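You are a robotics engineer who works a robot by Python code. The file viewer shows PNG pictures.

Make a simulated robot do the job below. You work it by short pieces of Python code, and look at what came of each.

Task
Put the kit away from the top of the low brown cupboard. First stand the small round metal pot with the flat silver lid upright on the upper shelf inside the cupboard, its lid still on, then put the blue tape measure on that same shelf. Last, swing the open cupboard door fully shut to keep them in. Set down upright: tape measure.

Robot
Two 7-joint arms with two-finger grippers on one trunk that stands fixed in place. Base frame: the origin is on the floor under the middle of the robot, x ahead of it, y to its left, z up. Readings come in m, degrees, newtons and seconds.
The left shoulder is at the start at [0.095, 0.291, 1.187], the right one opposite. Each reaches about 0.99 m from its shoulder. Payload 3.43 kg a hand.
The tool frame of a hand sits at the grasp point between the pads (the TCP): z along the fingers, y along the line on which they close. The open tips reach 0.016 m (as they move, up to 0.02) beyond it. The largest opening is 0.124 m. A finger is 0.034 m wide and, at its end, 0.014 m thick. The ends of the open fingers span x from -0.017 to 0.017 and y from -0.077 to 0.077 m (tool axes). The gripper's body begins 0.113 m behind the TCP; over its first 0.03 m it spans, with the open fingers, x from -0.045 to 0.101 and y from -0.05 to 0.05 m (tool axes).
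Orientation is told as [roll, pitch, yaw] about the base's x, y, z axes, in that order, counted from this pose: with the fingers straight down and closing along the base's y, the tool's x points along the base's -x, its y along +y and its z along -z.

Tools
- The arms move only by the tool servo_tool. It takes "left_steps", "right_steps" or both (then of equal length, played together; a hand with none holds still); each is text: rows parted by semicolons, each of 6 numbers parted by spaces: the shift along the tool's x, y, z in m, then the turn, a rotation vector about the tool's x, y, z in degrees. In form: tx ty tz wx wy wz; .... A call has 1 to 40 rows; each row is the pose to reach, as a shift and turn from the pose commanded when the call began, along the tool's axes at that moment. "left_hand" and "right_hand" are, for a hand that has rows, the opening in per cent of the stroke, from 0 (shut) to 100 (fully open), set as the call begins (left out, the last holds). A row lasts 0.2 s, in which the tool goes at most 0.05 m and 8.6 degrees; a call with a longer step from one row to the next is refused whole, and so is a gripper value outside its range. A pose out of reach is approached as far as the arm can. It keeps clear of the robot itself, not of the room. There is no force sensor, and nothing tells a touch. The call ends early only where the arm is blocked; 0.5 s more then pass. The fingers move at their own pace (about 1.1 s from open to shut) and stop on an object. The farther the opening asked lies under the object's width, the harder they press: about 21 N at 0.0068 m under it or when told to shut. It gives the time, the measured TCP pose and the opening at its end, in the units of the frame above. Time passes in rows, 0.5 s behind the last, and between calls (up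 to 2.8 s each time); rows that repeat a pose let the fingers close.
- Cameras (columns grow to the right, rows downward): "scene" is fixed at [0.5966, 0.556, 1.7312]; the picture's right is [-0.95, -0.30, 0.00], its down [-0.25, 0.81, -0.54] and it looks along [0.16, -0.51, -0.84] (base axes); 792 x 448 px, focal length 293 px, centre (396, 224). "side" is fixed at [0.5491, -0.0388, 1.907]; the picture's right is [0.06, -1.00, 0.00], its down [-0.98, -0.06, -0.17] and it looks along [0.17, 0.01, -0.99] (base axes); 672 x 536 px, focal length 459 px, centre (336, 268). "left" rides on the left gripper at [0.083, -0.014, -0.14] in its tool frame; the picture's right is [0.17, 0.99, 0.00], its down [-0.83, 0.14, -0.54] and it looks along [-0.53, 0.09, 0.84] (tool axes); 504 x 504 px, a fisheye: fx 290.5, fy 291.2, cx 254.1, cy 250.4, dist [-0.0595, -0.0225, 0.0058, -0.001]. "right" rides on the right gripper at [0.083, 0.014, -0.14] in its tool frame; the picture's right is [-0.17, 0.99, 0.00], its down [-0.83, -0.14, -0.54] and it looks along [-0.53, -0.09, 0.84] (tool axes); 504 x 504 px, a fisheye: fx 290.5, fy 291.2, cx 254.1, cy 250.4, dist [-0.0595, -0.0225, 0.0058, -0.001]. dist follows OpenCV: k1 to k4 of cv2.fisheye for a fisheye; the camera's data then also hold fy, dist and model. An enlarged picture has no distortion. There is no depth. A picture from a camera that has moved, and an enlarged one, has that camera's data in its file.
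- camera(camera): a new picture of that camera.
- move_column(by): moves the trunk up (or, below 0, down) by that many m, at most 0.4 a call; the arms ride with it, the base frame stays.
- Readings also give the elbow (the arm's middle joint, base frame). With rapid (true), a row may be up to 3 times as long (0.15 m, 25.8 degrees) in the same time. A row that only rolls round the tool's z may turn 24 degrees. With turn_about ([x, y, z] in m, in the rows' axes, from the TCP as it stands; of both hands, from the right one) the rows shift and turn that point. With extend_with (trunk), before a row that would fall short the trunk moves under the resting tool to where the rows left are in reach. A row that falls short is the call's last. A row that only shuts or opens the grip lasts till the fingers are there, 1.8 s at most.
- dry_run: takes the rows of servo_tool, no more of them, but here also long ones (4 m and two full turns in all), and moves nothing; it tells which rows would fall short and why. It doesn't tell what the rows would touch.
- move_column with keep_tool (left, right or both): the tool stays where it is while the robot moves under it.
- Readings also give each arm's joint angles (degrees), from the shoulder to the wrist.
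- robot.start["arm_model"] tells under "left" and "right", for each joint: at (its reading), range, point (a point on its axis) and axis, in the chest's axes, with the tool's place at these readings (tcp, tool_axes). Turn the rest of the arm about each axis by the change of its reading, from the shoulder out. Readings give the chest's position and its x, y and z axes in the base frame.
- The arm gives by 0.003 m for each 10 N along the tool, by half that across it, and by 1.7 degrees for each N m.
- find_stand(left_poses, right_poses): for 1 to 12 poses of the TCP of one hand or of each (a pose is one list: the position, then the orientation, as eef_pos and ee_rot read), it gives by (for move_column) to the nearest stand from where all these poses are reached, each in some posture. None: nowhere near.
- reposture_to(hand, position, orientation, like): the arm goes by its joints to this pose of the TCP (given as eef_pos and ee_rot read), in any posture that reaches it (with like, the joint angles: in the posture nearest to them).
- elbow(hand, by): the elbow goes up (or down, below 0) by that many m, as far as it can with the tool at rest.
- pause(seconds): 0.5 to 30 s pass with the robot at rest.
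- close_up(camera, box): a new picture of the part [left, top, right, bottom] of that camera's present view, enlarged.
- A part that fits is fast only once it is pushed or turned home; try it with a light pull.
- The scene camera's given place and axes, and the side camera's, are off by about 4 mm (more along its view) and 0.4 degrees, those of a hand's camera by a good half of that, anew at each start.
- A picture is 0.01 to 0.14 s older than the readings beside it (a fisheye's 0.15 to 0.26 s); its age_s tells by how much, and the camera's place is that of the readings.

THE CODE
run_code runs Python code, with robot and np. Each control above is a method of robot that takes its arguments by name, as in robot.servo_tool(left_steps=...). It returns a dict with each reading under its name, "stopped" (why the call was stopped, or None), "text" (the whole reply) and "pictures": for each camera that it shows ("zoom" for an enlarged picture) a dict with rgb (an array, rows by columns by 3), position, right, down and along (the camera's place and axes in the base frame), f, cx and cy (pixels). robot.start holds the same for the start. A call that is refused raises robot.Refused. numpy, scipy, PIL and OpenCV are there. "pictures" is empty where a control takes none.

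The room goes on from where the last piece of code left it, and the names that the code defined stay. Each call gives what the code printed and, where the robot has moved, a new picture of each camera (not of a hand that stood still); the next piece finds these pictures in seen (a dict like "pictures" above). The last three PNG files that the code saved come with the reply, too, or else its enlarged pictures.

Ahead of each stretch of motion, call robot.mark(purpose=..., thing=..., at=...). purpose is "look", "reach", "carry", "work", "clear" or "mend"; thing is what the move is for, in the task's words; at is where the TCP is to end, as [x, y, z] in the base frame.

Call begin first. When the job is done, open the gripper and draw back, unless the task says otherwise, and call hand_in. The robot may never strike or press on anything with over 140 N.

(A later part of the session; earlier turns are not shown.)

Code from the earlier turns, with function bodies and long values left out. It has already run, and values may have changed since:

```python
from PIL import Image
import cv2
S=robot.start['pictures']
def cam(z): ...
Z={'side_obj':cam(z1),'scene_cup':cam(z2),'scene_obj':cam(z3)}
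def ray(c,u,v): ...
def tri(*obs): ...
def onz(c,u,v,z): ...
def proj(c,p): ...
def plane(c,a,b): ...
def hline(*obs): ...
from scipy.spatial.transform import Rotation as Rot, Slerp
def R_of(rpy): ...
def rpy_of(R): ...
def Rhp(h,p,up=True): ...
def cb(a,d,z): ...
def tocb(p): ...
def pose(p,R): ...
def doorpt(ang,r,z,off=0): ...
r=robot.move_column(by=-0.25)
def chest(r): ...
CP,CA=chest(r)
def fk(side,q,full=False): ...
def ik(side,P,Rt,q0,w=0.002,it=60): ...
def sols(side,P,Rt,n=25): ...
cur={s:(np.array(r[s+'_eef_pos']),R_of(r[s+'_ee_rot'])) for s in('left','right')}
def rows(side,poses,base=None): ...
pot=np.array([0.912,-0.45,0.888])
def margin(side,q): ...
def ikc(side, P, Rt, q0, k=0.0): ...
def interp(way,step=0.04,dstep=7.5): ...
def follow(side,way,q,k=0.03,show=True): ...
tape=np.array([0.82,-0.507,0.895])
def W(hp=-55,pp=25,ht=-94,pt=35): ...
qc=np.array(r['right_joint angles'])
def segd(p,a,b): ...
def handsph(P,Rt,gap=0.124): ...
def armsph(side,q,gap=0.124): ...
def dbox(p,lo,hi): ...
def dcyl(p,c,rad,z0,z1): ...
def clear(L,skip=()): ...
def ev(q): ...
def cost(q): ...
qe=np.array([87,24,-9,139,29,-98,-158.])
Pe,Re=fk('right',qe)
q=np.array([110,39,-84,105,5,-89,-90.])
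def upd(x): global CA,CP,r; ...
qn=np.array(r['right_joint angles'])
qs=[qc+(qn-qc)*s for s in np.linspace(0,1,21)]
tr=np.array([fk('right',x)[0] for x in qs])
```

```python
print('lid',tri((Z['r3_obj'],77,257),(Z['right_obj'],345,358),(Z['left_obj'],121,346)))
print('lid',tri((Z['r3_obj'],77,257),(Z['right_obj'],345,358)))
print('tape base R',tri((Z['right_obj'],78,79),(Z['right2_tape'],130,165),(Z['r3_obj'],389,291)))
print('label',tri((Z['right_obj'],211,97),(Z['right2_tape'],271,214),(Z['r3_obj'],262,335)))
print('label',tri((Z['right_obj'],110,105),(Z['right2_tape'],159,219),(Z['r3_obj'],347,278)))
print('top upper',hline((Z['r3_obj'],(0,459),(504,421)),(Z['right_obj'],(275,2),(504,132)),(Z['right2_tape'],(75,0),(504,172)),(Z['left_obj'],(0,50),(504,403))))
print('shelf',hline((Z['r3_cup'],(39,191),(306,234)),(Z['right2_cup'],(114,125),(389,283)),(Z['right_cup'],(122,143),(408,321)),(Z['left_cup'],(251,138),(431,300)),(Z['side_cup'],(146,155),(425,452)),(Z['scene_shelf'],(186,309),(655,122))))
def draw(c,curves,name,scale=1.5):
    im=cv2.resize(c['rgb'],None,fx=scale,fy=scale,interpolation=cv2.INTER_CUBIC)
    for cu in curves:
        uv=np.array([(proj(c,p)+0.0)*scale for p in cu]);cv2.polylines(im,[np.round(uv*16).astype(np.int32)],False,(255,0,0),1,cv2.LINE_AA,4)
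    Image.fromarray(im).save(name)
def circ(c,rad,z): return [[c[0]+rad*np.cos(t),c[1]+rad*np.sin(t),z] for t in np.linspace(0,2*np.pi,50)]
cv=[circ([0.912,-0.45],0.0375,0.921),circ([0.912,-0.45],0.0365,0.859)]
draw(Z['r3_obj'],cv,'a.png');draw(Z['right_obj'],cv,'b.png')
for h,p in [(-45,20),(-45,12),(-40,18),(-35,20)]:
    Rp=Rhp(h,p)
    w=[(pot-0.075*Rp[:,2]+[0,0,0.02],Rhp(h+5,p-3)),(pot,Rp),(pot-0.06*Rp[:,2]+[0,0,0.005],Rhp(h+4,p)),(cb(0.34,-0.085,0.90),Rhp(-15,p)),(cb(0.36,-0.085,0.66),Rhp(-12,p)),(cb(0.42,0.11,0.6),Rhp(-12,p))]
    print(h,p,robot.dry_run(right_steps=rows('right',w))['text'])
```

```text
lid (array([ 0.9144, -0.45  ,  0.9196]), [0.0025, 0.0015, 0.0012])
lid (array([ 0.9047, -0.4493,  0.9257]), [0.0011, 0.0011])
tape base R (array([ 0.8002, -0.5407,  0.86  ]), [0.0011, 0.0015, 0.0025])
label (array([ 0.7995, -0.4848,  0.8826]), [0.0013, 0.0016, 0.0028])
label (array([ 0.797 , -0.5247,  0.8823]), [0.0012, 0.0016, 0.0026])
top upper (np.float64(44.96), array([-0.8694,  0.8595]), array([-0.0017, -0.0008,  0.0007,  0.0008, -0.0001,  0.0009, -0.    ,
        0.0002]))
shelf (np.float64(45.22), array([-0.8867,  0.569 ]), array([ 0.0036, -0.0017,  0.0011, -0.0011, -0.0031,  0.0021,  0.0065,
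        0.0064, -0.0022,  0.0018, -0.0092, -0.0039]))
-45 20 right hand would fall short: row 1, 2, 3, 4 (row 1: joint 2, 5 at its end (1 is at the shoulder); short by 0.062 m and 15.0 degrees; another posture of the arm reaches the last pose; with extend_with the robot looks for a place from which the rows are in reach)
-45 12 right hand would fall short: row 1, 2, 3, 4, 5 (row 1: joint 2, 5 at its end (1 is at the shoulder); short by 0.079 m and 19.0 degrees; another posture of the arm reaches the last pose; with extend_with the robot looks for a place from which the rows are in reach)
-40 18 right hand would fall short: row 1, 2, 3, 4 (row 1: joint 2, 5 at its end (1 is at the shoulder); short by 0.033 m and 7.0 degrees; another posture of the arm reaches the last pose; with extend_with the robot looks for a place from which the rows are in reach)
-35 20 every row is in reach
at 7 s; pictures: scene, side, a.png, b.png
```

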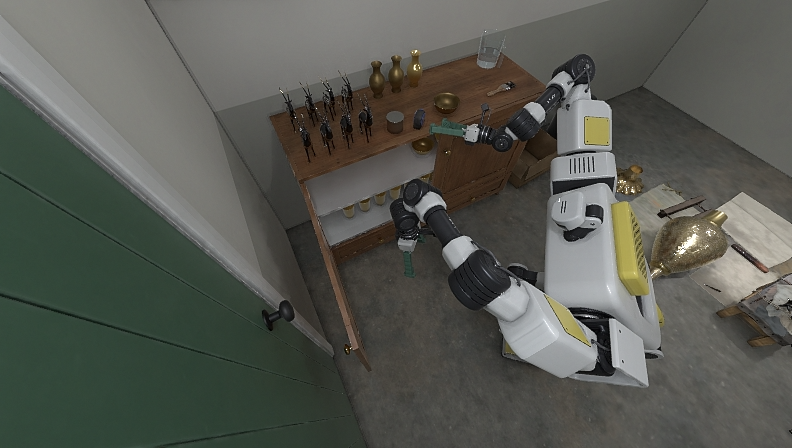

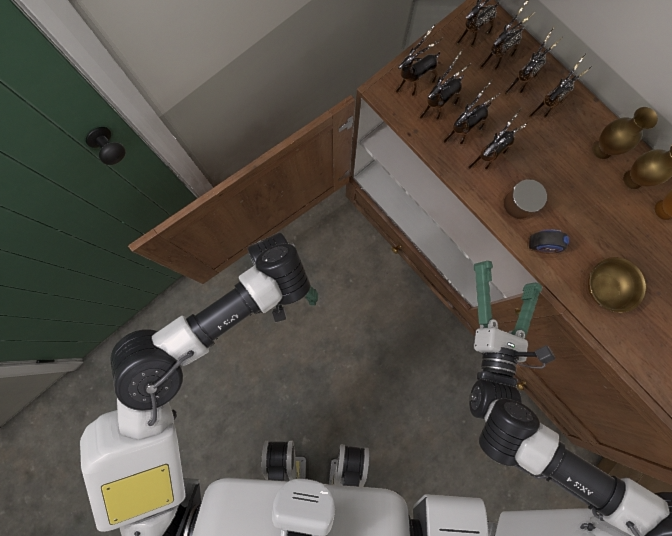

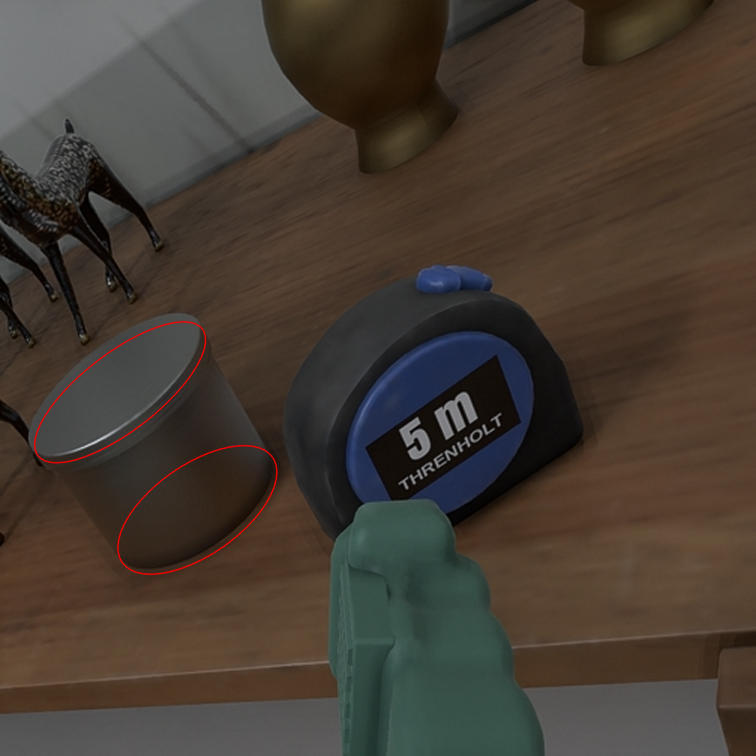

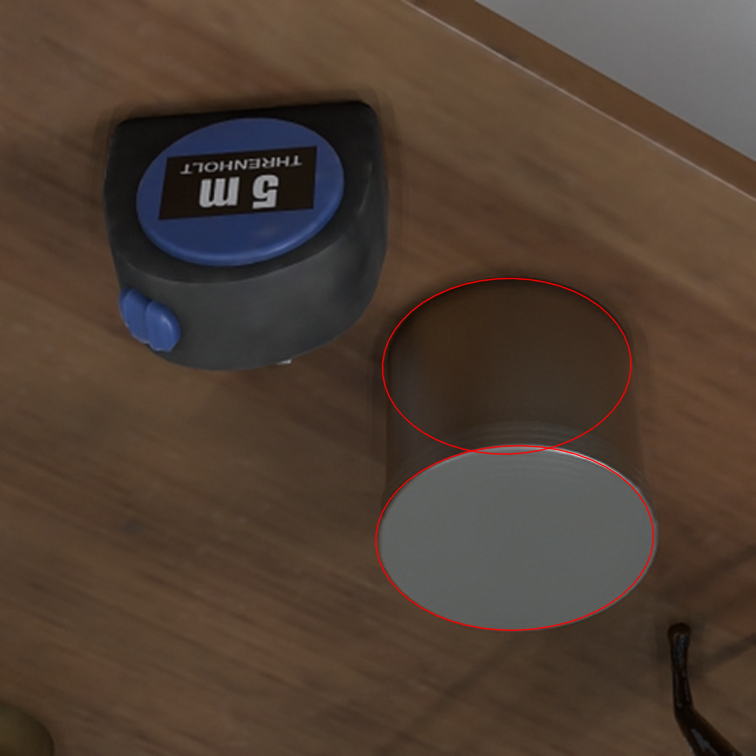

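```python
pot=np.array([0.912,-0.449,0.889])
def dr(side,w,base=None):
    return robot.dry_run(**{side+'_steps':rows(side,w,base)})['text'][:170]
for h,p in [(-38,22),(-38,26),(-41,26),(-41,30),(-44,30)]:
    Rp=Rhp(h,p);hz=np.array([np.cos(np.radians(h)),np.sin(np.radians(h)),0]);lf=np.array([-hz[1],hz[0],0])
    w=[(pot-0.07*hz+0.012*lf+[0,0,0.055],Rhp(-28,p)),(pot-0.03*hz+0.004*lf+[0,0,0.025],Rhp(h+4,p)),(pot,Rp),(pot-0.025*hz+0.01*lf+[0,0,0.025],Rhp(h+5,p)),(pot-0.07*hz+0.025*lf+[0,0,0.03],Rhp(-26,p)),(cb(0.32,-0.085,0.90),Rhp(-12,p)),(cb(0.35,-0.085,0.66),Rhp(-12,p)),(cb(0.44,0.11,0.6),Rhp(-12,p))]
    print(h,p,dr('right',w))
Z['side3']=cam(robot.close_up(camera='side',box=[450,220,590,400]))
```

```text
-38 22 every row is in reach
-38 26 every row is in reach
-41 26 right hand would fall short: row 2, 3, 4 (row 2: joint 2, 5 at its end (1 is at the shoulder); short by 0.016 m and 3.0 degrees; another posture of the arm reaches the la
-41 30 right hand would fall short: row 2, 3, 4 (row 2: joint 2, 5 at its end (1 is at the shoulder); short by 0.023 m and 5.0 degrees; another posture of the arm reaches the la
-44 30 right hand would fall short: row 2, 3, 4, 5 (row 2: joint 2, 5 at its end (1 is at the shoulder); short by 0.038 m and 10.0 degrees; another posture of the arm reaches th
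at 7 s; pictures: scene, side, 132_zoom.png
```

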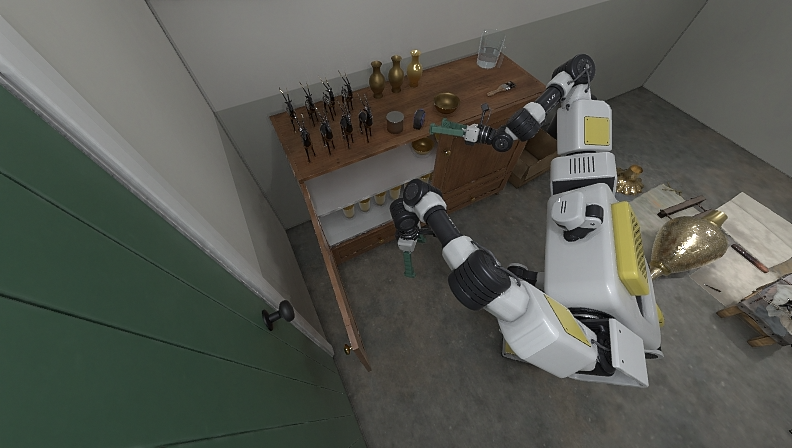

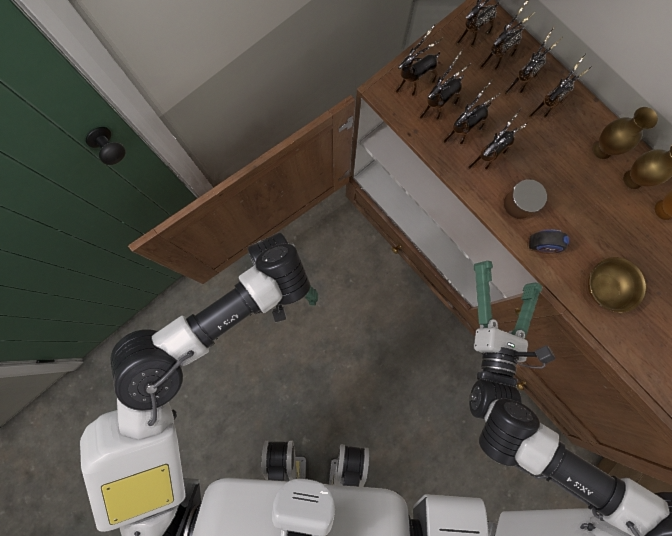

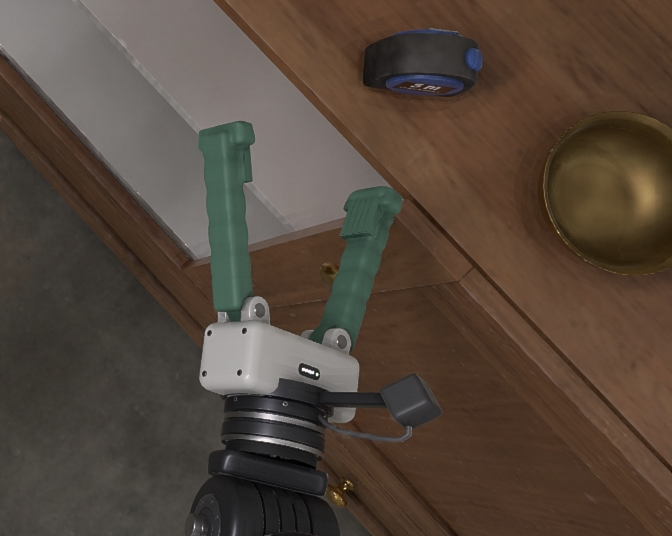

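```python
from scipy.interpolate import PchipInterpolator
def smooth(side,way,v=0.04,w=7.0,ease=(True,True),vend=0.012):
    way=[cur[side]]+list(way);P=np.array([np.array(p,float) for p,_ in way]);Rb=way[len(way)//2][1]
    rv=np.array([Rot.from_matrix(Rb.T@R_).as_rotvec() for _,R_ in way])
    L=[max(np.linalg.norm(P[i+1]-P[i])/v,np.degrees(Rot.from_matrix(way[i][1].T@way[i+1][1]).magnitude())/w,1e-3) for i in range(len(way)-1)]
    s=np.r_[0,np.cumsum(L)];f=PchipInterpolator(s,np.c_[P,rv])
    ss=np.linspace(0,s[-1],400);X=f(ss);RR=Rot.from_rotvec(X[:,3:])
    dl=np.maximum(np.linalg.norm(np.diff(X[:,:3],axis=0),axis=1)/v,np.degrees((RR[:-1].inv()*RR[1:]).magnitude())/w)
    l=np.r_[0,np.cumsum(dl)];lm=(l[1:]+l[:-1])/2;k=min(1,vend/v)
    sp=np.ones_like(lm)
    if ease[0]:sp=np.minimum(sp,np.sqrt(0.1+0.8*lm))
    if ease[1]:sp=np.minimum(sp,np.sqrt((0.7*k)**2+0.5*(l[-1]-lm)))
    t=np.r_[0,np.cumsum(dl/sp)];n=int(np.ceil(t[-1]))
    Y=f(np.interp(np.linspace(0,t[-1],n+1)[1:],t,ss))
    return [(y[:3],Rb@Rot.from_rotvec(y[3:]).as_matrix()) for y in Y]
def run(side,ps,hand=None,check=True,**kw):
    txt=rows(side,ps)
    if check:
        d=robot.dry_run(**{side+'_steps':txt})['text']
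        if 'every row is in reach' not in d: print('NOT RUN',d);return False
    a={side+'_steps':txt,**kw}
    if hand is not None:a[side+'_hand']=hand
    upd(robot.servo_tool(**a))
    Pm,Rm=np.array(r[side+'_eef_pos']),R_of(r[side+'_ee_rot'])
    print('rows',len(ps),'miss',(Pm-ps[-1][0]).round(4),np.degrees(Rot.from_matrix(Rm@ps[-1][1].T).as_rotvec()).round(1))
    cur[side]=ps[-1] if not r['stopped'] else (Pm,Rm)
    return not r['stopped']
cur['right']=(np.array(r['right_eef_pos']),R_of(r['right_ee_rot']))
h,p=-37,22
Rp=Rhp(h,p);hz=np.array([np.cos(np.radians(h)),np.sin(np.radians(h)),0]);lf=np.array([-hz[1],hz[0],0])
pre=pot-0.065*hz+0.012*lf+[0,0,0.045]
ps=smooth('right',[([0.80,-0.385,0.96],Rhp(-17,19)),(pre,Rhp(-29,p))])
print(len(ps),min(clear(handsph(*x,0.1)) for x in ps))
robot.mark(purpose='reach',thing='small round metal pot',at=[float(x) for x in pot])
run('right',ps,hand=72)
```

```text
9 (np.float64(0.006), 'tape1')
time_s: 9.7
left_eef_pos: [0.6641, 0.096, 0.7948]
left_ee_rot: [0.1, 11.4, 0.1]
left_finger_gap: 0.124
left_joint angles: [169.5, 1.3, -120.1, 69.3, -83.8, 51.2, 148.3]
left_elbow: [0.4925, 0.272, 1.1253]
right_eef_pos: [0.867, -0.3978, 0.9372]
right_ee_rot: [0.9, 67.8, 152.1]
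right_finger_gap: 0.0886
right_joint angles: [-8.4, 147.0, 64.6, 94.5, -78.1, -38.8, -5.5]
right_elbow: [0.4457, -0.4758, 1.1096]
right joints allow a turn about the tool's z of: [180.0, -160.0]
trunk travel left (down, up): [-0.089, 0.502]
chest position: [0.1479, 0.0005, 0.9395]
chest axes: [[0.6944, -0.0001, -0.7196], [0.0, 1.0, -0.0002], [0.7196, 0.0002, 0.6944]]
rows 9 miss [-0.0003  0.0025  0.0032] [-0.2  0.3  0.3]
at 10 s; pictures: scene, right, side
```

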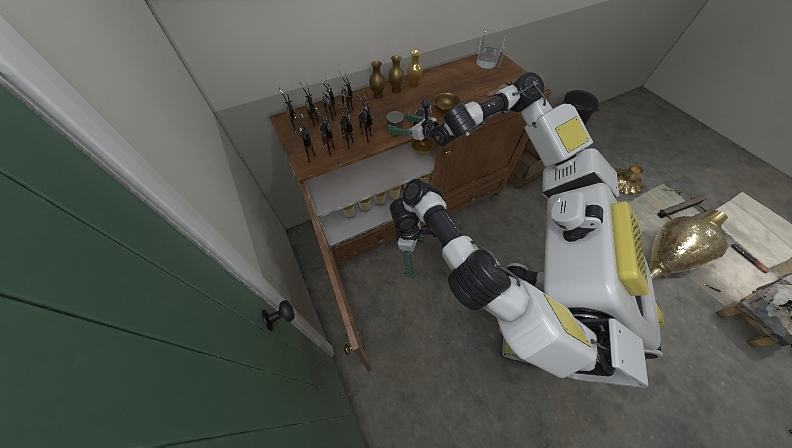

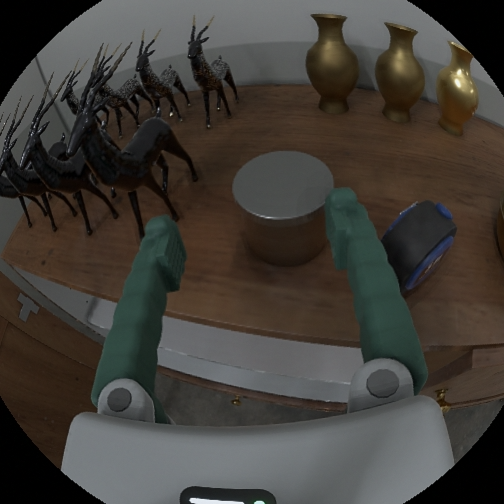

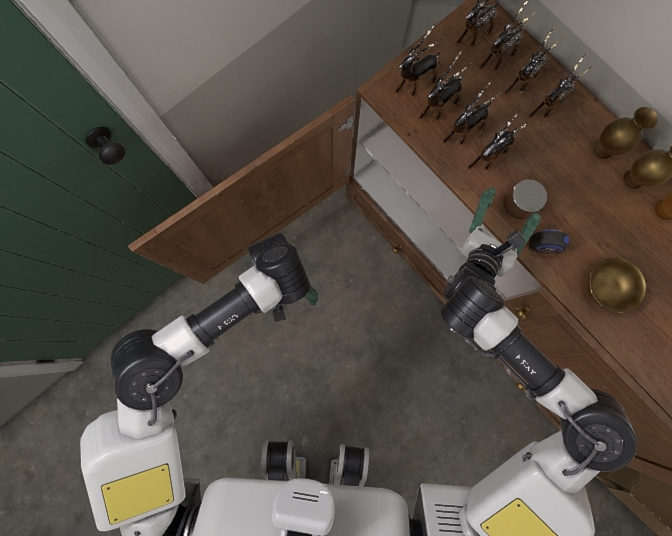

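```python
Z['r4']=cam(robot.close_up(camera='right',box=[130,110,470,340]))
Z['side4']=cam(robot.close_up(camera='side',box=[460,165,590,275]))
draw(Z['r4'],[circ([0.912,-0.449],0.0375,0.922),circ([0.912,-0.449],0.0365,0.860)],'a.png',2)
draw(Z['side4'],[circ([0.912,-0.449],0.0375,0.922)],'b.png',1.3)
```

```text
at 10 s; pictures: a.png, b.png
```

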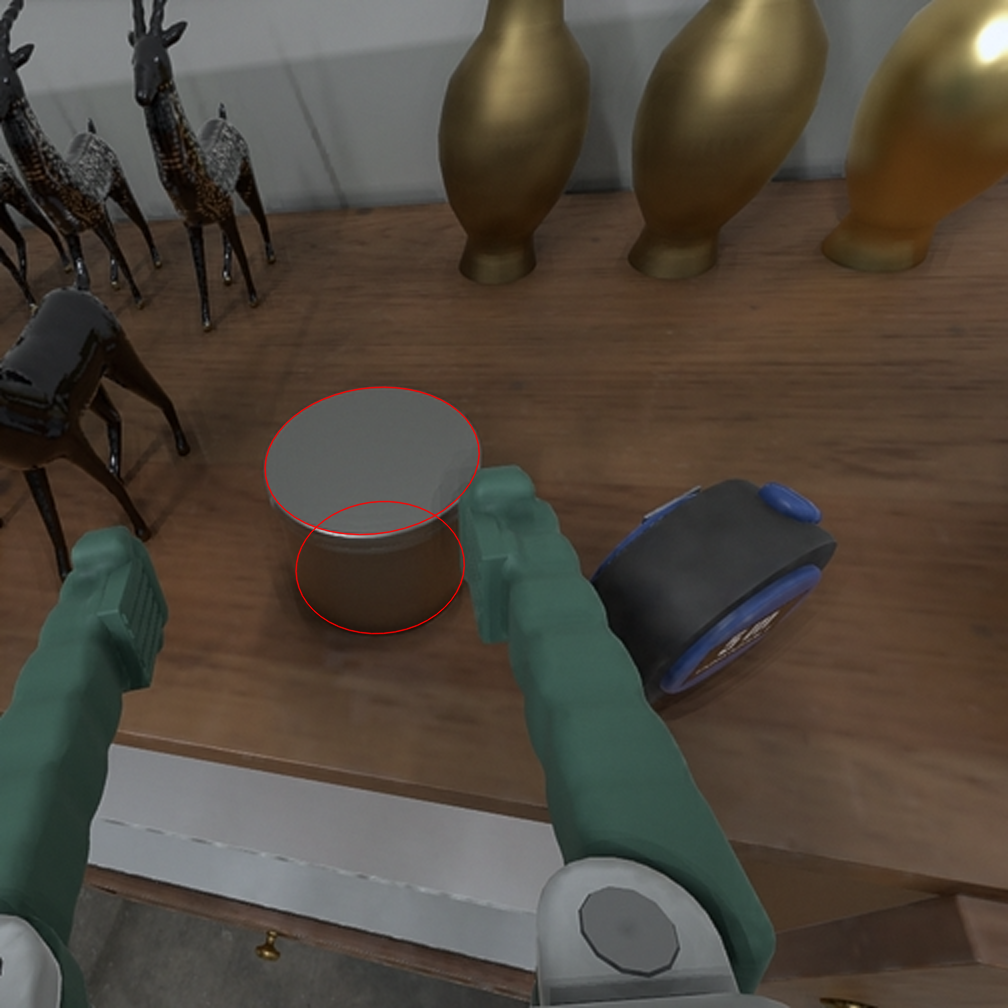

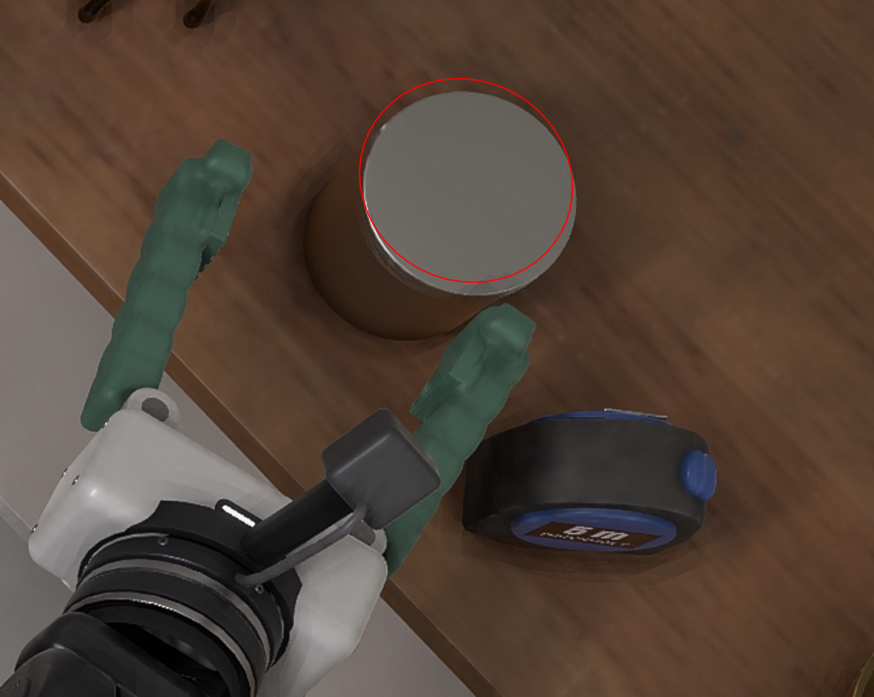

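```python
Pm,Rm=np.array(r['right_eef_pos']),R_of(r['right_ee_rot'])
def ontool(c,u,v,x=0):
    o,d=ray(c,u,v);o=Rm.T@(o-Pm);d=Rm.T@d;return (o+d*(x-o[0])/d[0]).round(4)
print('right outer',[ontool(Z['side4'],u/1.3,v/1.3)[1:] for u,v in [(531,352),(510,395),(480,445),(440,505),(398,565)]])
print('left outer',[ontool(Z['side4'],u/1.3,v/1.3)[1:] for u,v in [(185,160),(158,210),(130,275),(105,345),(80,412)]])
print('hand cam right outer',[ontool(Z['r4'],u/2,v/2,0.005)[1:] for u,v in [(550,505),(580,560),(605,620),(645,690),(700,780),(770,915)]])
print('hand cam left outer',[ontool(Z['r4'],u/2,v/2,0.005)[1:] for u,v in [(65,590),(40,640),(5,712)]])
off=np.array([0.912,-0.449,0.922])-onz(Z['side4'],470/1.3,193/1.3,0.922);print(off)
for uv,z in [((466,455),0.885),((463,522),0.865),((485,437),0.90),((520,421),0.915),((560,413),0.92),((690,432),0.92),((700,530),0.88)]:
    q=onz(Z['side4'],uv[0]/1.3,uv[1]/1.3,z)+off;print(q,(Rp.T@(q-pot)).round(4))
```

```text
right outer [array([0.0705, 0.018 ]), array([ 0.0696, -0.0052]), array([ 0.0668, -0.0329]), array([ 0.0625, -0.066 ]), array([ 0.0576, -0.0985])]
left outer [array([-0.0648,  0.0136]), array([-0.0648, -0.0142]), array([-0.0627, -0.0475]), array([-0.0591, -0.0809]), array([-0.056 , -0.1121])]
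hand cam right outer [array([0.0688, 0.0136]), array([ 0.0654, -0.0171]), array([ 0.0613, -0.0411]), array([ 0.0594, -0.062 ]), array([ 0.0582, -0.0814]), array([ 0.0556, -0.1011])]
hand cam left outer [array([-0.0705,  0.0062]), array([-0.0682, -0.0186]), array([-0.0655, -0.0452])]
[0.005  0.0016 0.    ]
[ 0.8268 -0.4624  0.885 ] [-0.0262  0.062  -0.0541]
[ 0.8068 -0.4695  0.865 ] [-0.0491  0.0797 -0.0575]
[ 0.8298 -0.463   0.9   ] [-0.0112  0.0607 -0.0572]
[ 0.8323 -0.4689  0.915 ] [ 0.0047  0.0639 -0.0577]
[ 0.8346 -0.4807  0.92  ] [ 0.0127  0.0719 -0.0512]
[ 0.8307 -0.5258  0.92  ] [ 0.0217  0.1103 -0.029 ]
[ 0.8057 -0.5485  0.88  ] [-0.0177  0.1434 -0.0198]
at 10 s; pictures: none, as the robot has not moved
```

```python
th=np.radians(-4.6);tn=np.array([np.cos(th),np.sin(th),0]);tl=np.array([-tn[1],tn[0],0]) # tn: thickness dir (+x), tl: length dir (+y)
tf=np.array([0.803,-0.507,0.86])
def onpl(c,u,v,p0,n):
    o,d=ray(c,u,v);return o+d*((p0-o)@n)/(d@n)
def tc(p):p=p-tf;return np.array([p@tn,p@tl,p[2]]).round(4)
print('front',[tc(onpl(Z['r4'],u/2,v/2,tf,tn))[1:] for u,v in [(655,706),(665,670),(700,625),(760,578),(810,552),(836,545)]])
print('back r3',[tc(onpl(Z['r3_obj'],u/1.5,v/1.5,tf+0.027*tn,tn))[1:] for u,v in [(330,535),(295,480),(284,425),(295,380),(335,325),(385,288),(420,278)]])
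print('front r2',[tc(onpl(Z['right2_tape'],u,v,tf+0.002*tn,tn))[1:] for u,v in [(130,165),(120,200),(113,250),(122,320),(305,156),(316,175),(323,215),(323,270)]])
print('back r4',[tc(onz(Z['r4'],u/2,v/2,z)) for (u,v),z in [((720,482),0.93),((660,520),0.93)]])
print('side', [tc(onz(Z['side4'],u/1.3,v/1.3,z)+off) for (u,v),z in [((466,455),0.86),((463,527),0.86),((610,421),0.93),((610,503),0.93),((712,475),0.92)]])
print('scene',[tc(onz(Z['scene2'],u,v,0.86)) for u,v in [(335,199),(364,210)]])
```

```text
front [array([ 0.0052, -0.0266]), array([0.0195, 0.0177]), array([0.0177, 0.0439]), array([0.0007, 0.0541]), array([-0.0211,  0.0504]), array([-0.0383,  0.0418])]
back r3 [array([0.0359, 0.005 ]), array([0.037 , 0.0312]), array([0.0319, 0.0501]), array([0.0231, 0.0605]), array([0.0066, 0.0673]), array([-0.0095,  0.0673]), array([-0.0189,  0.0632])]
front r2 [array([-0.0344, -0.0028]), array([-0.0359,  0.0099]), array([-0.0353,  0.0271]), array([-0.028 ,  0.0492]), array([ 0.0324, -0.0032]), array([0.0367, 0.0041]), array([0.0396, 0.0183]), array([0.0399, 0.0363])]
back r4 [array([ 0.0245, -0.003 ,  0.07  ]), array([0.0233, 0.0202, 0.07  ])]
side [array([0.0277, 0.0365, 0.    ]), array([0.0004, 0.0355, 0.    ]), array([0.0258, 0.0157, 0.07  ]), array([-0.0031,  0.0138,  0.07  ]), array([ 0.0149, -0.025 ,  0.06  ])]
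scene [array([0.0333, 0.0302, 0.    ]), array([0.0059, 0.034 , 0.    ])]
at 10 s; pictures: none, as the robot has not moved
```

```python
prof=np.array([(0.035,0),(0.038,0.015),(0.039,0.03),(0.037,0.042),(0.033,0.051),(0.024,0.061),(0.007,0.068),(-0.01,0.068),(-0.028,0.06),(-0.035,0.04),(-0.036,0)])
pp=np.concatenate([np.linspace(prof[i],prof[i+1],6) for i in range(len(prof)-1)])
TP=np.array([tf+n*tn+l*tl+[0,0,z] for n in np.linspace(0,0.029,8) for l,z in pp])
def fingdist(P,Rt,gap,pts):
    q=(pts-P)@Rt;z=q[:,2];zz=np.clip(z,-0.11,0.018)
    outer=np.interp(zz,[-0.11,-0.05,-0.015,0.018],[0.056,0.0635,0.067,0.069])+(gap-0.0886)/2*(1+zz/0.11)
    hw=np.where(zz>0.005,0.017,0.012)
    dy=np.maximum(np.abs(q[:,1])-outer,0);dx=np.maximum(np.abs(q[:,0])-hw,0)
    return np.sqrt(dx**2+dy**2+(z-zz)**2).min()
for h,p in [(-37,22),(-37,30),(-38,34),(-36,38),(-34,42),(-38,38)]:
    Rp=Rhp(h,p);hz=np.array([np.cos(np.radians(h)),np.sin(np.radians(h)),0]);lf=np.array([-hz[1],hz[0],0])
    g=pot+0.0015*lf
    w=[(g-0.022*hz+0.002*lf+[0,0,0.03],Rhp(h+4,p-4)),(g,Rp)]
    ps=smooth('right',w,v=0.005)
    w+=[(pot-0.02*hz+0.01*lf+[0,0,0.03],Rhp(h+5,p)),(pot-0.07*hz+0.025*lf+[0,0,0.035],Rhp(-25,p)),(cb(0.32,-0.085,0.90),Rhp(-12,p)),(cb(0.35,-0.085,0.66),Rhp(-12,p)),(cb(0.44,0.11,0.6),Rhp(-12,p))]
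    print(h,p,np.round([fingdist(*x,0.085,TP) for x in ps[2::3]+ps[-1:]],4),dr('right',w))
```

```text
-37 22 [0.0126 0.0119 0.0084 0.0053 0.0031 0.0029 0.0029] every row is in reach
-37 30 [0.0124 0.0121 0.0096 0.0074 0.0052 0.004  0.004 ] every row is in reach
-38 34 [0.0124 0.0123 0.0104 0.0088 0.0067 0.0055 0.0055] right hand would fall short: row 2, 7 (row 2: joint 2, 5 at its end (1 is at the shoulder); short by 0.024 m and 4.0 degrees; another posture of the arm reaches the last 
-36 38 [0.0121 0.0122 0.0105 0.0094 0.0074 0.0059 0.0059] right hand would fall short: row 2, 7 (row 2: joint 2, 5 at its end (1 is at the shoulder); short by 0.023 m and 4.0 degrees; another posture of the arm reaches the last 
-34 42 [0.0118 0.012  0.0107 0.0103 0.0087 0.0067 0.0067] right hand would fall short: row 2, 3, 7 (row 2: joint 2, 5 at its end (1 is at the shoulder); short by 0.023 m and 4.0 degrees; another posture of the arm reaches the la
-38 38 [0.0123 0.0124 0.0109 0.0099 0.0079 0.0066 0.0066] right hand would fall short: row 1, 2, 3, 7 (row 1: joint 2, 5 at its end (1 is at the shoulder); short by 0.004 m and 1.0 degrees; another posture of the arm reaches the
at 10 s; pictures: scene, side
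```

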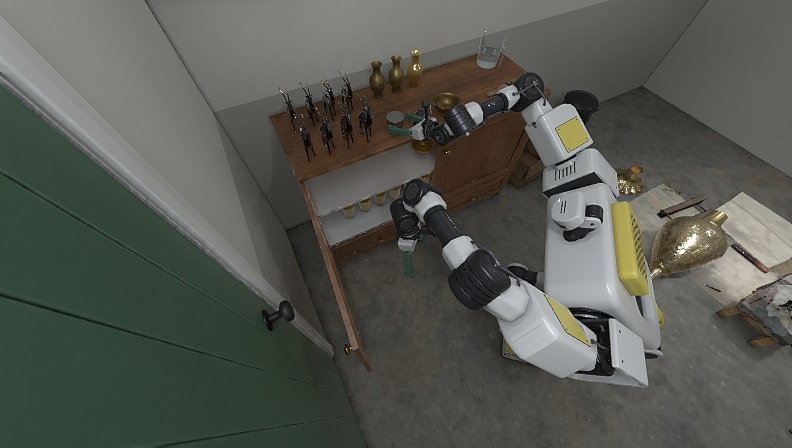

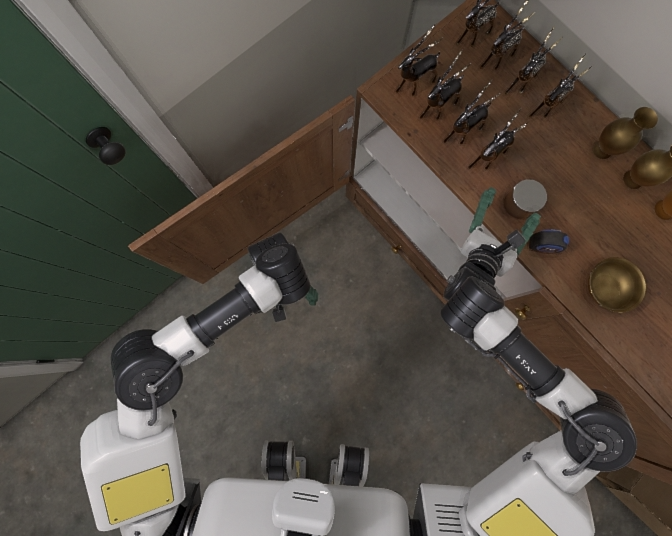

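```python
def camR(c): return np.column_stack([c['right'],c['down'],c['along']])
CT={}
for s in('left','right'):
    P0,Rs=np.array(robot.start[s+'_eef_pos']),R_of(robot.start[s+'_ee_rot'])
    CT[s]=(Rs.T@(S[s]['position']-P0),Rs.T@camR(S[s]))
def tcp_from(s,c):
    Rt=camR(c)@CT[s][1].T;return c['position']-Rt@CT[s][0],Rt
P_,R_=tcp_from('right',Z['r4']);print(P_.round(4),rpy_of(R_).round(1),cur['right'][0].round(4),rpy_of(cur['right'][1]).round(1),Pm)
```

```text
[ 0.8683 -0.3979  0.9364] [  1.2  67.7 152.1] [ 0.8673 -0.4003  0.934 ] [  0.  68. 151.] [ 0.867  -0.3978  0.9372]
at 10 s; pictures: none, as the robot has not moved
```

```python
cur['right']=((cur['right'][0]+P_)/2,cur['right'][1])
h,p=-37,28
Rp=Rhp(h,p);hz=np.array([np.cos(np.radians(h)),np.sin(np.radians(h)),0]);lf=np.array([-hz[1],hz[0],0])
g=pot+0.001*lf+[0,0,0.0005]
ps=smooth('right',[(g-0.024*hz+0.001*lf+[0,0,0.028],Rhp(h+4,p-3)),(g,Rp)],v=0.018,vend=0.006)
run('right',ps,hand=69)
Z['r5']=cam(robot.close_up(camera='right',box=[130,110,470,340]))
Z['side5']=cam(robot.close_up(camera='side',box=[460,165,590,275]))
P_,R_=tcp_from('right',Z['r5']);print(P_.round(4),rpy_of(R_).round(1),g)
```

```text
time_s: 12.2
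left_eef_pos: [0.664, 0.096, 0.7948]
left_ee_rot: [0.1, 11.4, 0.1]
left_finger_gap: 0.124
left_joint angles: [168.3, 1.4, -120.2, 69.3, -83.0, 50.5, 148.7]
left_elbow: [0.4953, 0.2753, 1.1294]
right_eef_pos: [0.912, -0.4477, 0.8919]
right_ee_rot: [0.2, 62.0, 143.3]
right_finger_gap: 0.0862
right_joint angles: [-27.9, 146.7, 87.3, 73.6, -81.4, -48.4, -21.0]
right_elbow: [0.4843, -0.4752, 1.0291]
right joints allow a turn about the tool's z of: [190.0, -150.0]
trunk travel left (down, up): [-0.089, 0.502]
chest position: [0.1452, 0.0001, 0.9483]
chest axes: [[0.6987, 0.0, -0.7154], [0.0, 1.0, 0.0], [0.7154, 0.0, 0.6987]]
rows 7 miss [-0.0006  0.0005  0.0024] [-0.1  0.1  0.1]
[ 0.9134 -0.4478  0.891 ] [  0.2  61.7 143.2] [ 0.91260182 -0.44820136  0.8895    ]
at 12 s; pictures: scene, right, side, 148_zoom.png, 149_zoom.png
```

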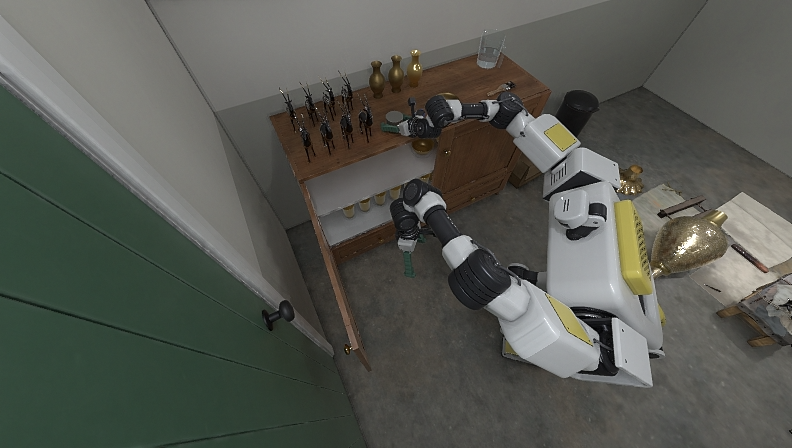

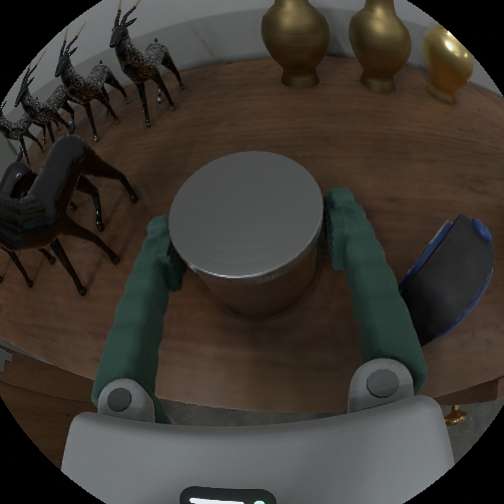

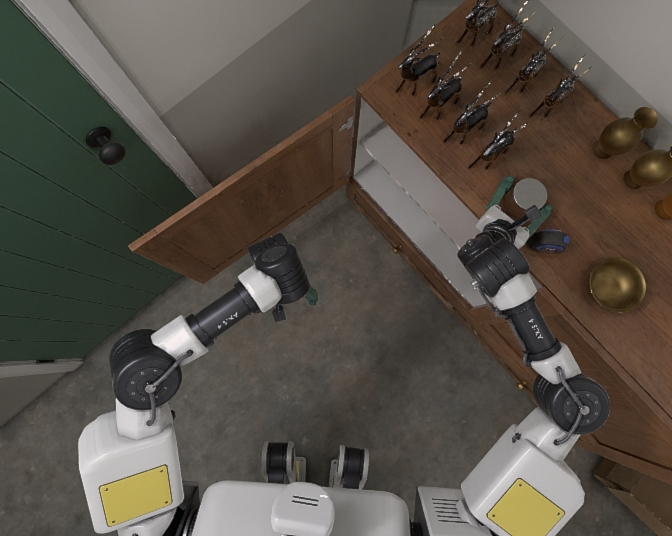

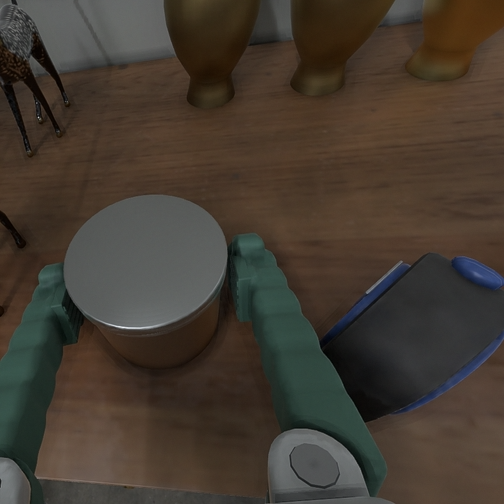

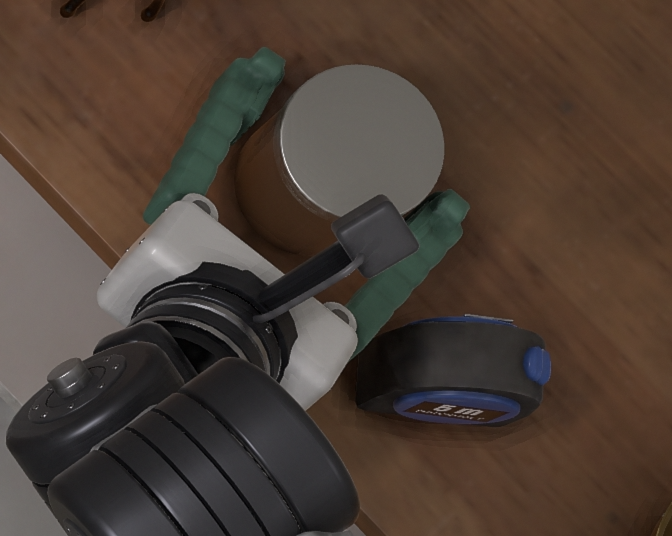

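```python
cur['right']=(cur['right'][0]+[0,0,0.0018],cur['right'][1])
gp=(cur['right'][0]+[0,0,-0.002],cur['right'][1])
run('right',[gp]*4,hand=0,check=False)
Z['r6']=cam(robot.close_up(camera='right',box=[140,130,380,340]))
P_,R_=tcp_from('right',Z['r6']);print(P_.round(4),rpy_of(R_).round(1))
draw(Z['r6'],[circ([0.912,-0.449],0.0375,0.922),circ([0.912,-0.449],0.0365,0.860)],'a.png',1.5)
```

```text
time_s: 14.0
left_eef_pos: [0.6639, 0.0959, 0.7949]
left_ee_rot: [0.1, 11.4, 0.1]
left_finger_gap: 0.124
left_joint angles: [168.3, 1.4, -120.2, 69.3, -83.1, 50.5, 148.7]
left_elbow: [0.4953, 0.2753, 1.1294]
right_eef_pos: [0.9104, -0.4475, 0.8897]
right_ee_rot: [0.6, 61.9, 143.6]
right_finger_gap: 0.0703
right_joint angles: [-27.2, 146.9, 85.4, 73.9, -80.8, -47.5, -20.2]
right_elbow: [0.4862, -0.4734, 1.0319]
right joints allow a turn about the tool's z of: [190.0, -150.0]
trunk travel left (down, up): [-0.098, 0.493]
chest position: [0.1452, 0.0002, 0.948]
chest axes: [[0.6986, -0.0001, -0.7155], [0.0, 1.0, -0.0001], [0.7155, 0.0, 0.6986]]
rows 4 miss [-0.0022  0.0007  0.0004] [-0.2  0.2  0.1]
[ 0.914  -0.4479  0.8882] [  0.8  61.9 143.6]
at 14 s; pictures: scene, right, side, a.png
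```

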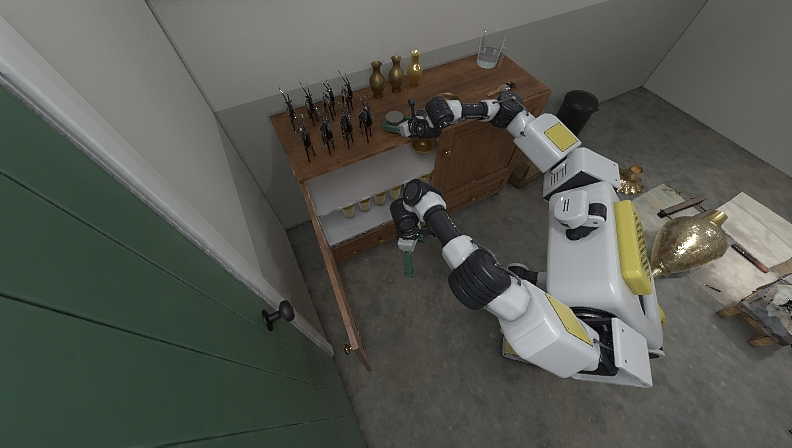

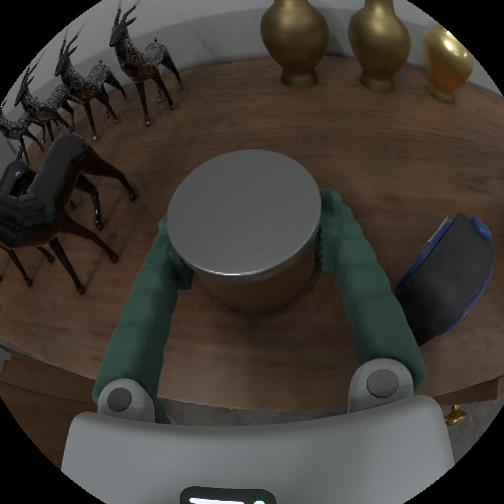

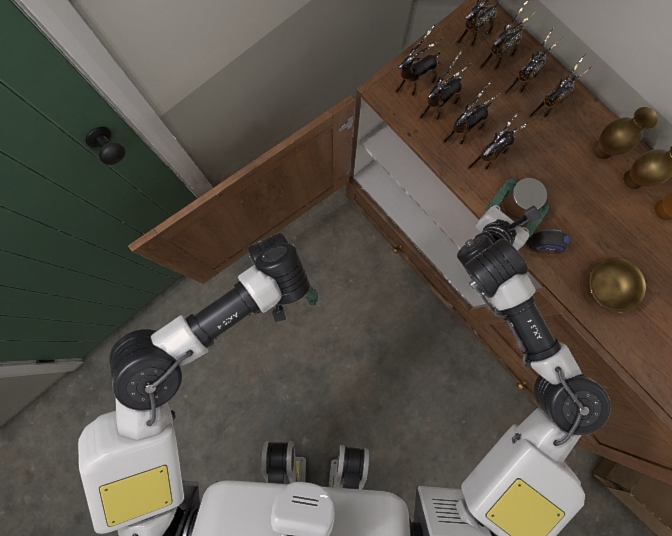

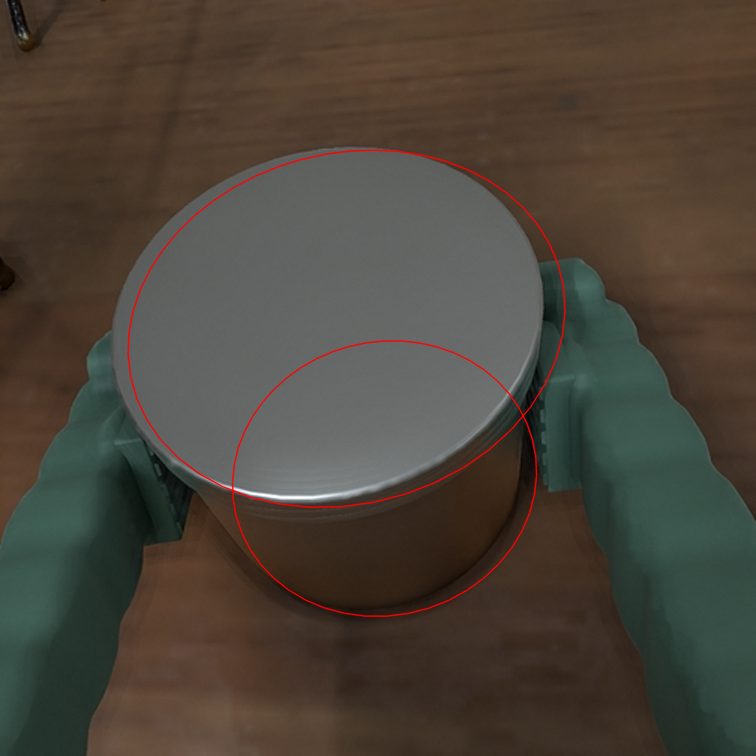

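```python
G=np.array(r['right_eef_pos']);p=28
def carry(a,d,hs,z=0.60):
    hv=np.array([np.cos(np.radians(hs)),np.sin(np.radians(hs)),0])
    return [(G-0.008*hz+0.006*lf+[0,0,0.022],Rhp(-34,p)),(G-0.06*hz+0.025*lf+[0,0,0.035],Rhp(-25,p)),(cb(0.335,-0.075,0.905),Rhp(-13,p)),(cb(0.345,-0.085,0.80),Rhp(-12,p)),(cb(a-0.075,-0.04,0.68),Rhp(hs,p)),(cb(a,d,z+0.02),Rhp(hs,p)),(cb(a,d,z),Rhp(hs,p))]
for a,d,hs in [(0.46,0.11,-12),(0.49,0.11,-10),(0.49,0.11,0),(0.52,0.11,0),(0.48,0.13,-8),(0.34,0.11,-25),(0.34,0.11,-30)]:
    print(a,d,hs,dr('right',carry(a,d,hs)))
qs=follow('right',[cur['right']]+carry(0.48,0.11,-8),r['right_joint angles'])
print([clear(armsph('right',x,0.073),skip=('pot','tape1','tape2')) for x in qs][::2])
```

```text
0.46 0.11 -12 right hand would fall short: row 6, 7 (row 6: joint 2 at its end (1 is at the shoulder); short by 0.018 m and 0.0 degrees; another posture of the arm reaches the last pos
0.49 0.11 -10 right hand would fall short: row 6, 7 (row 6: joint 2 at its end (1 is at the shoulder); short by 0.055 m and 0.0 degrees; another posture of the arm reaches the last pos
0.49 0.11 0 right hand would fall short: row 6, 7 (row 6: joint 2 at its end (1 is at the shoulder); short by 0.023 m and 0.0 degrees; another posture of the arm reaches the last pos
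0.52 0.11 0 right hand would fall short: row 6, 7 (row 6: joint 2 at its end (1 is at the shoulder); short by 0.062 m and 0.0 degrees; another posture of the arm reaches the last pos
0.48 0.13 -8 right hand would fall short: row 6, 7 (row 6: joint 2 at its end (1 is at the shoulder); short by 0.042 m and 0.0 degrees; another posture of the arm reaches the last pos
0.34 0.11 -25 every row is in reach
0.34 0.11 -30 every row is in reach
    1 [-24. 146.  84.  77. -80. -44. -21.] err 0.000 marg 1 [ 0.48 -0.48  1.05]
    2 [-17. 143.  79.  90. -78. -39. -18.] err 0.000 marg 4 [ 0.45 -0.5   1.08]
    3 [ -8. 140.  69. 115. -76. -35.  -6.] err 0.000 marg 7 [ 0.42 -0.51  1.11]
    4 [-19. 142.  65. 117. -71. -48.  -2.] err 0.000 marg 5 [ 0.45 -0.51  1.06]
    5 [-35. 142.  62. 101. -36. -53. -36.] err 0.000 marg 5 [ 0.48 -0.51  0.97]
    6 [-62. 147.  94.  61. -14. -34. -83.] err 0.021 marg 0 [ 0.48 -0.47  0.83]
    7 [-63. 147.  93.  61. -12. -33. -83.] err 0.026 marg 0 [ 0.48 -0.47  0.83]
[(np.float64(0.032), 'top'), (np.float64(0.045), 'top'), (np.float64(0.034), 'top'), (np.float64(0.036), 'top'), (np.float64(0.055), 'top'), (np.float64(0.098), 'top'), (np.float64(0.05), 'top'), (np.float64(0.028), 'top'), (np.float64(0.017), 'shelf')]
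at 14 s; pictures: scene, side
```

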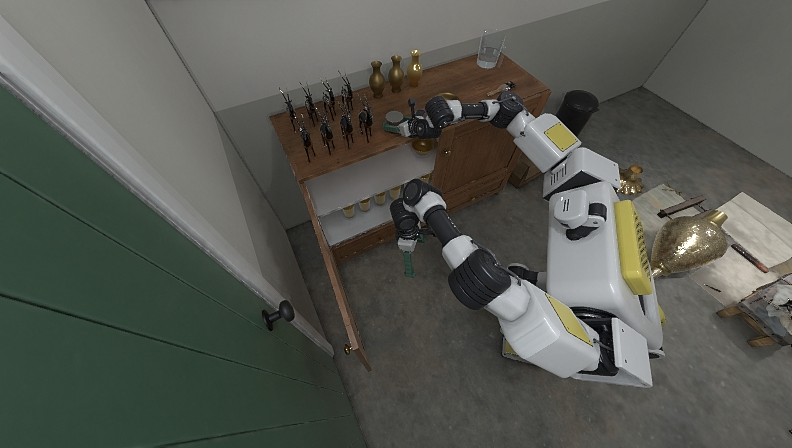

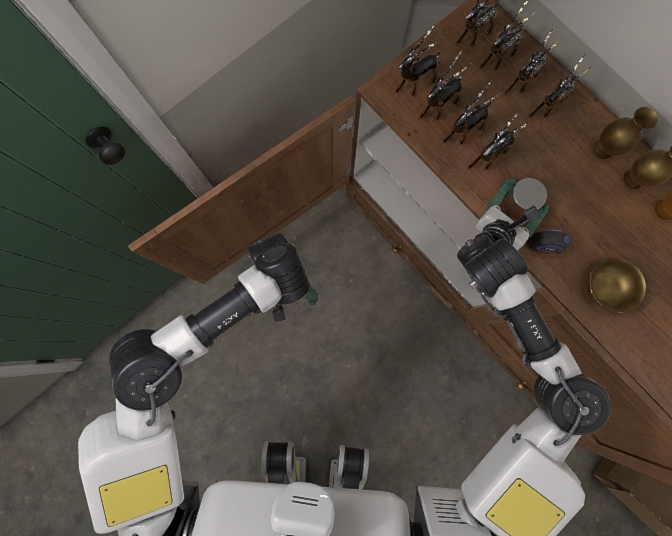

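```python
def crop(c,box,k):
    im=cv2.resize(c['rgb'][box[1]:box[3],box[0]:box[2]],None,fx=k,fy=k,interpolation=cv2.INTER_CUBIC)
    d=dict(c);d['rgb']=np.clip((im.astype(float)-60)*2.0,0,255).astype(np.uint8);d['f']=c['f']*k;d['cx']=(c['cx']-box[0])*k;d['cy']=(c['cy']-box[1])*k
    if 'fy' in d:d['fy']=c['fy']*k
    return d
def line(d,z,a0=0.1,a1=0.78): return [cb(a,d,z) for a in np.linspace(a0,a1,30)]
Z['scene_edge']=cam(robot.close_up(camera='scene',box=[310,165,440,225]))
Z['left_edge']=cam(robot.close_up(camera='left',box=[0,190,190,400]))
cs=[crop(Z['right2_cup'],(100,100,400,300),3),crop(Z['r3_cup'],(20,160,320,260),3),crop(Z['r4'],(30,360,330,460),3)]
out=[]
for c in cs:
    draw(c,[line(0.0217,0.569)[::3]],'t.png',1);out.append(np.array(Image.open('t.png')))
Image.fromarray(np.vstack(out)).save('a.png')
draw(Z['scene_edge'],[line(0.0217,0.569)],'b.png',1.3);draw(Z['left_edge'],[line(0.0217,0.569)],'c.png',1.6)
```

```text
at 14 s; pictures: a.png, b.png, c.png
```

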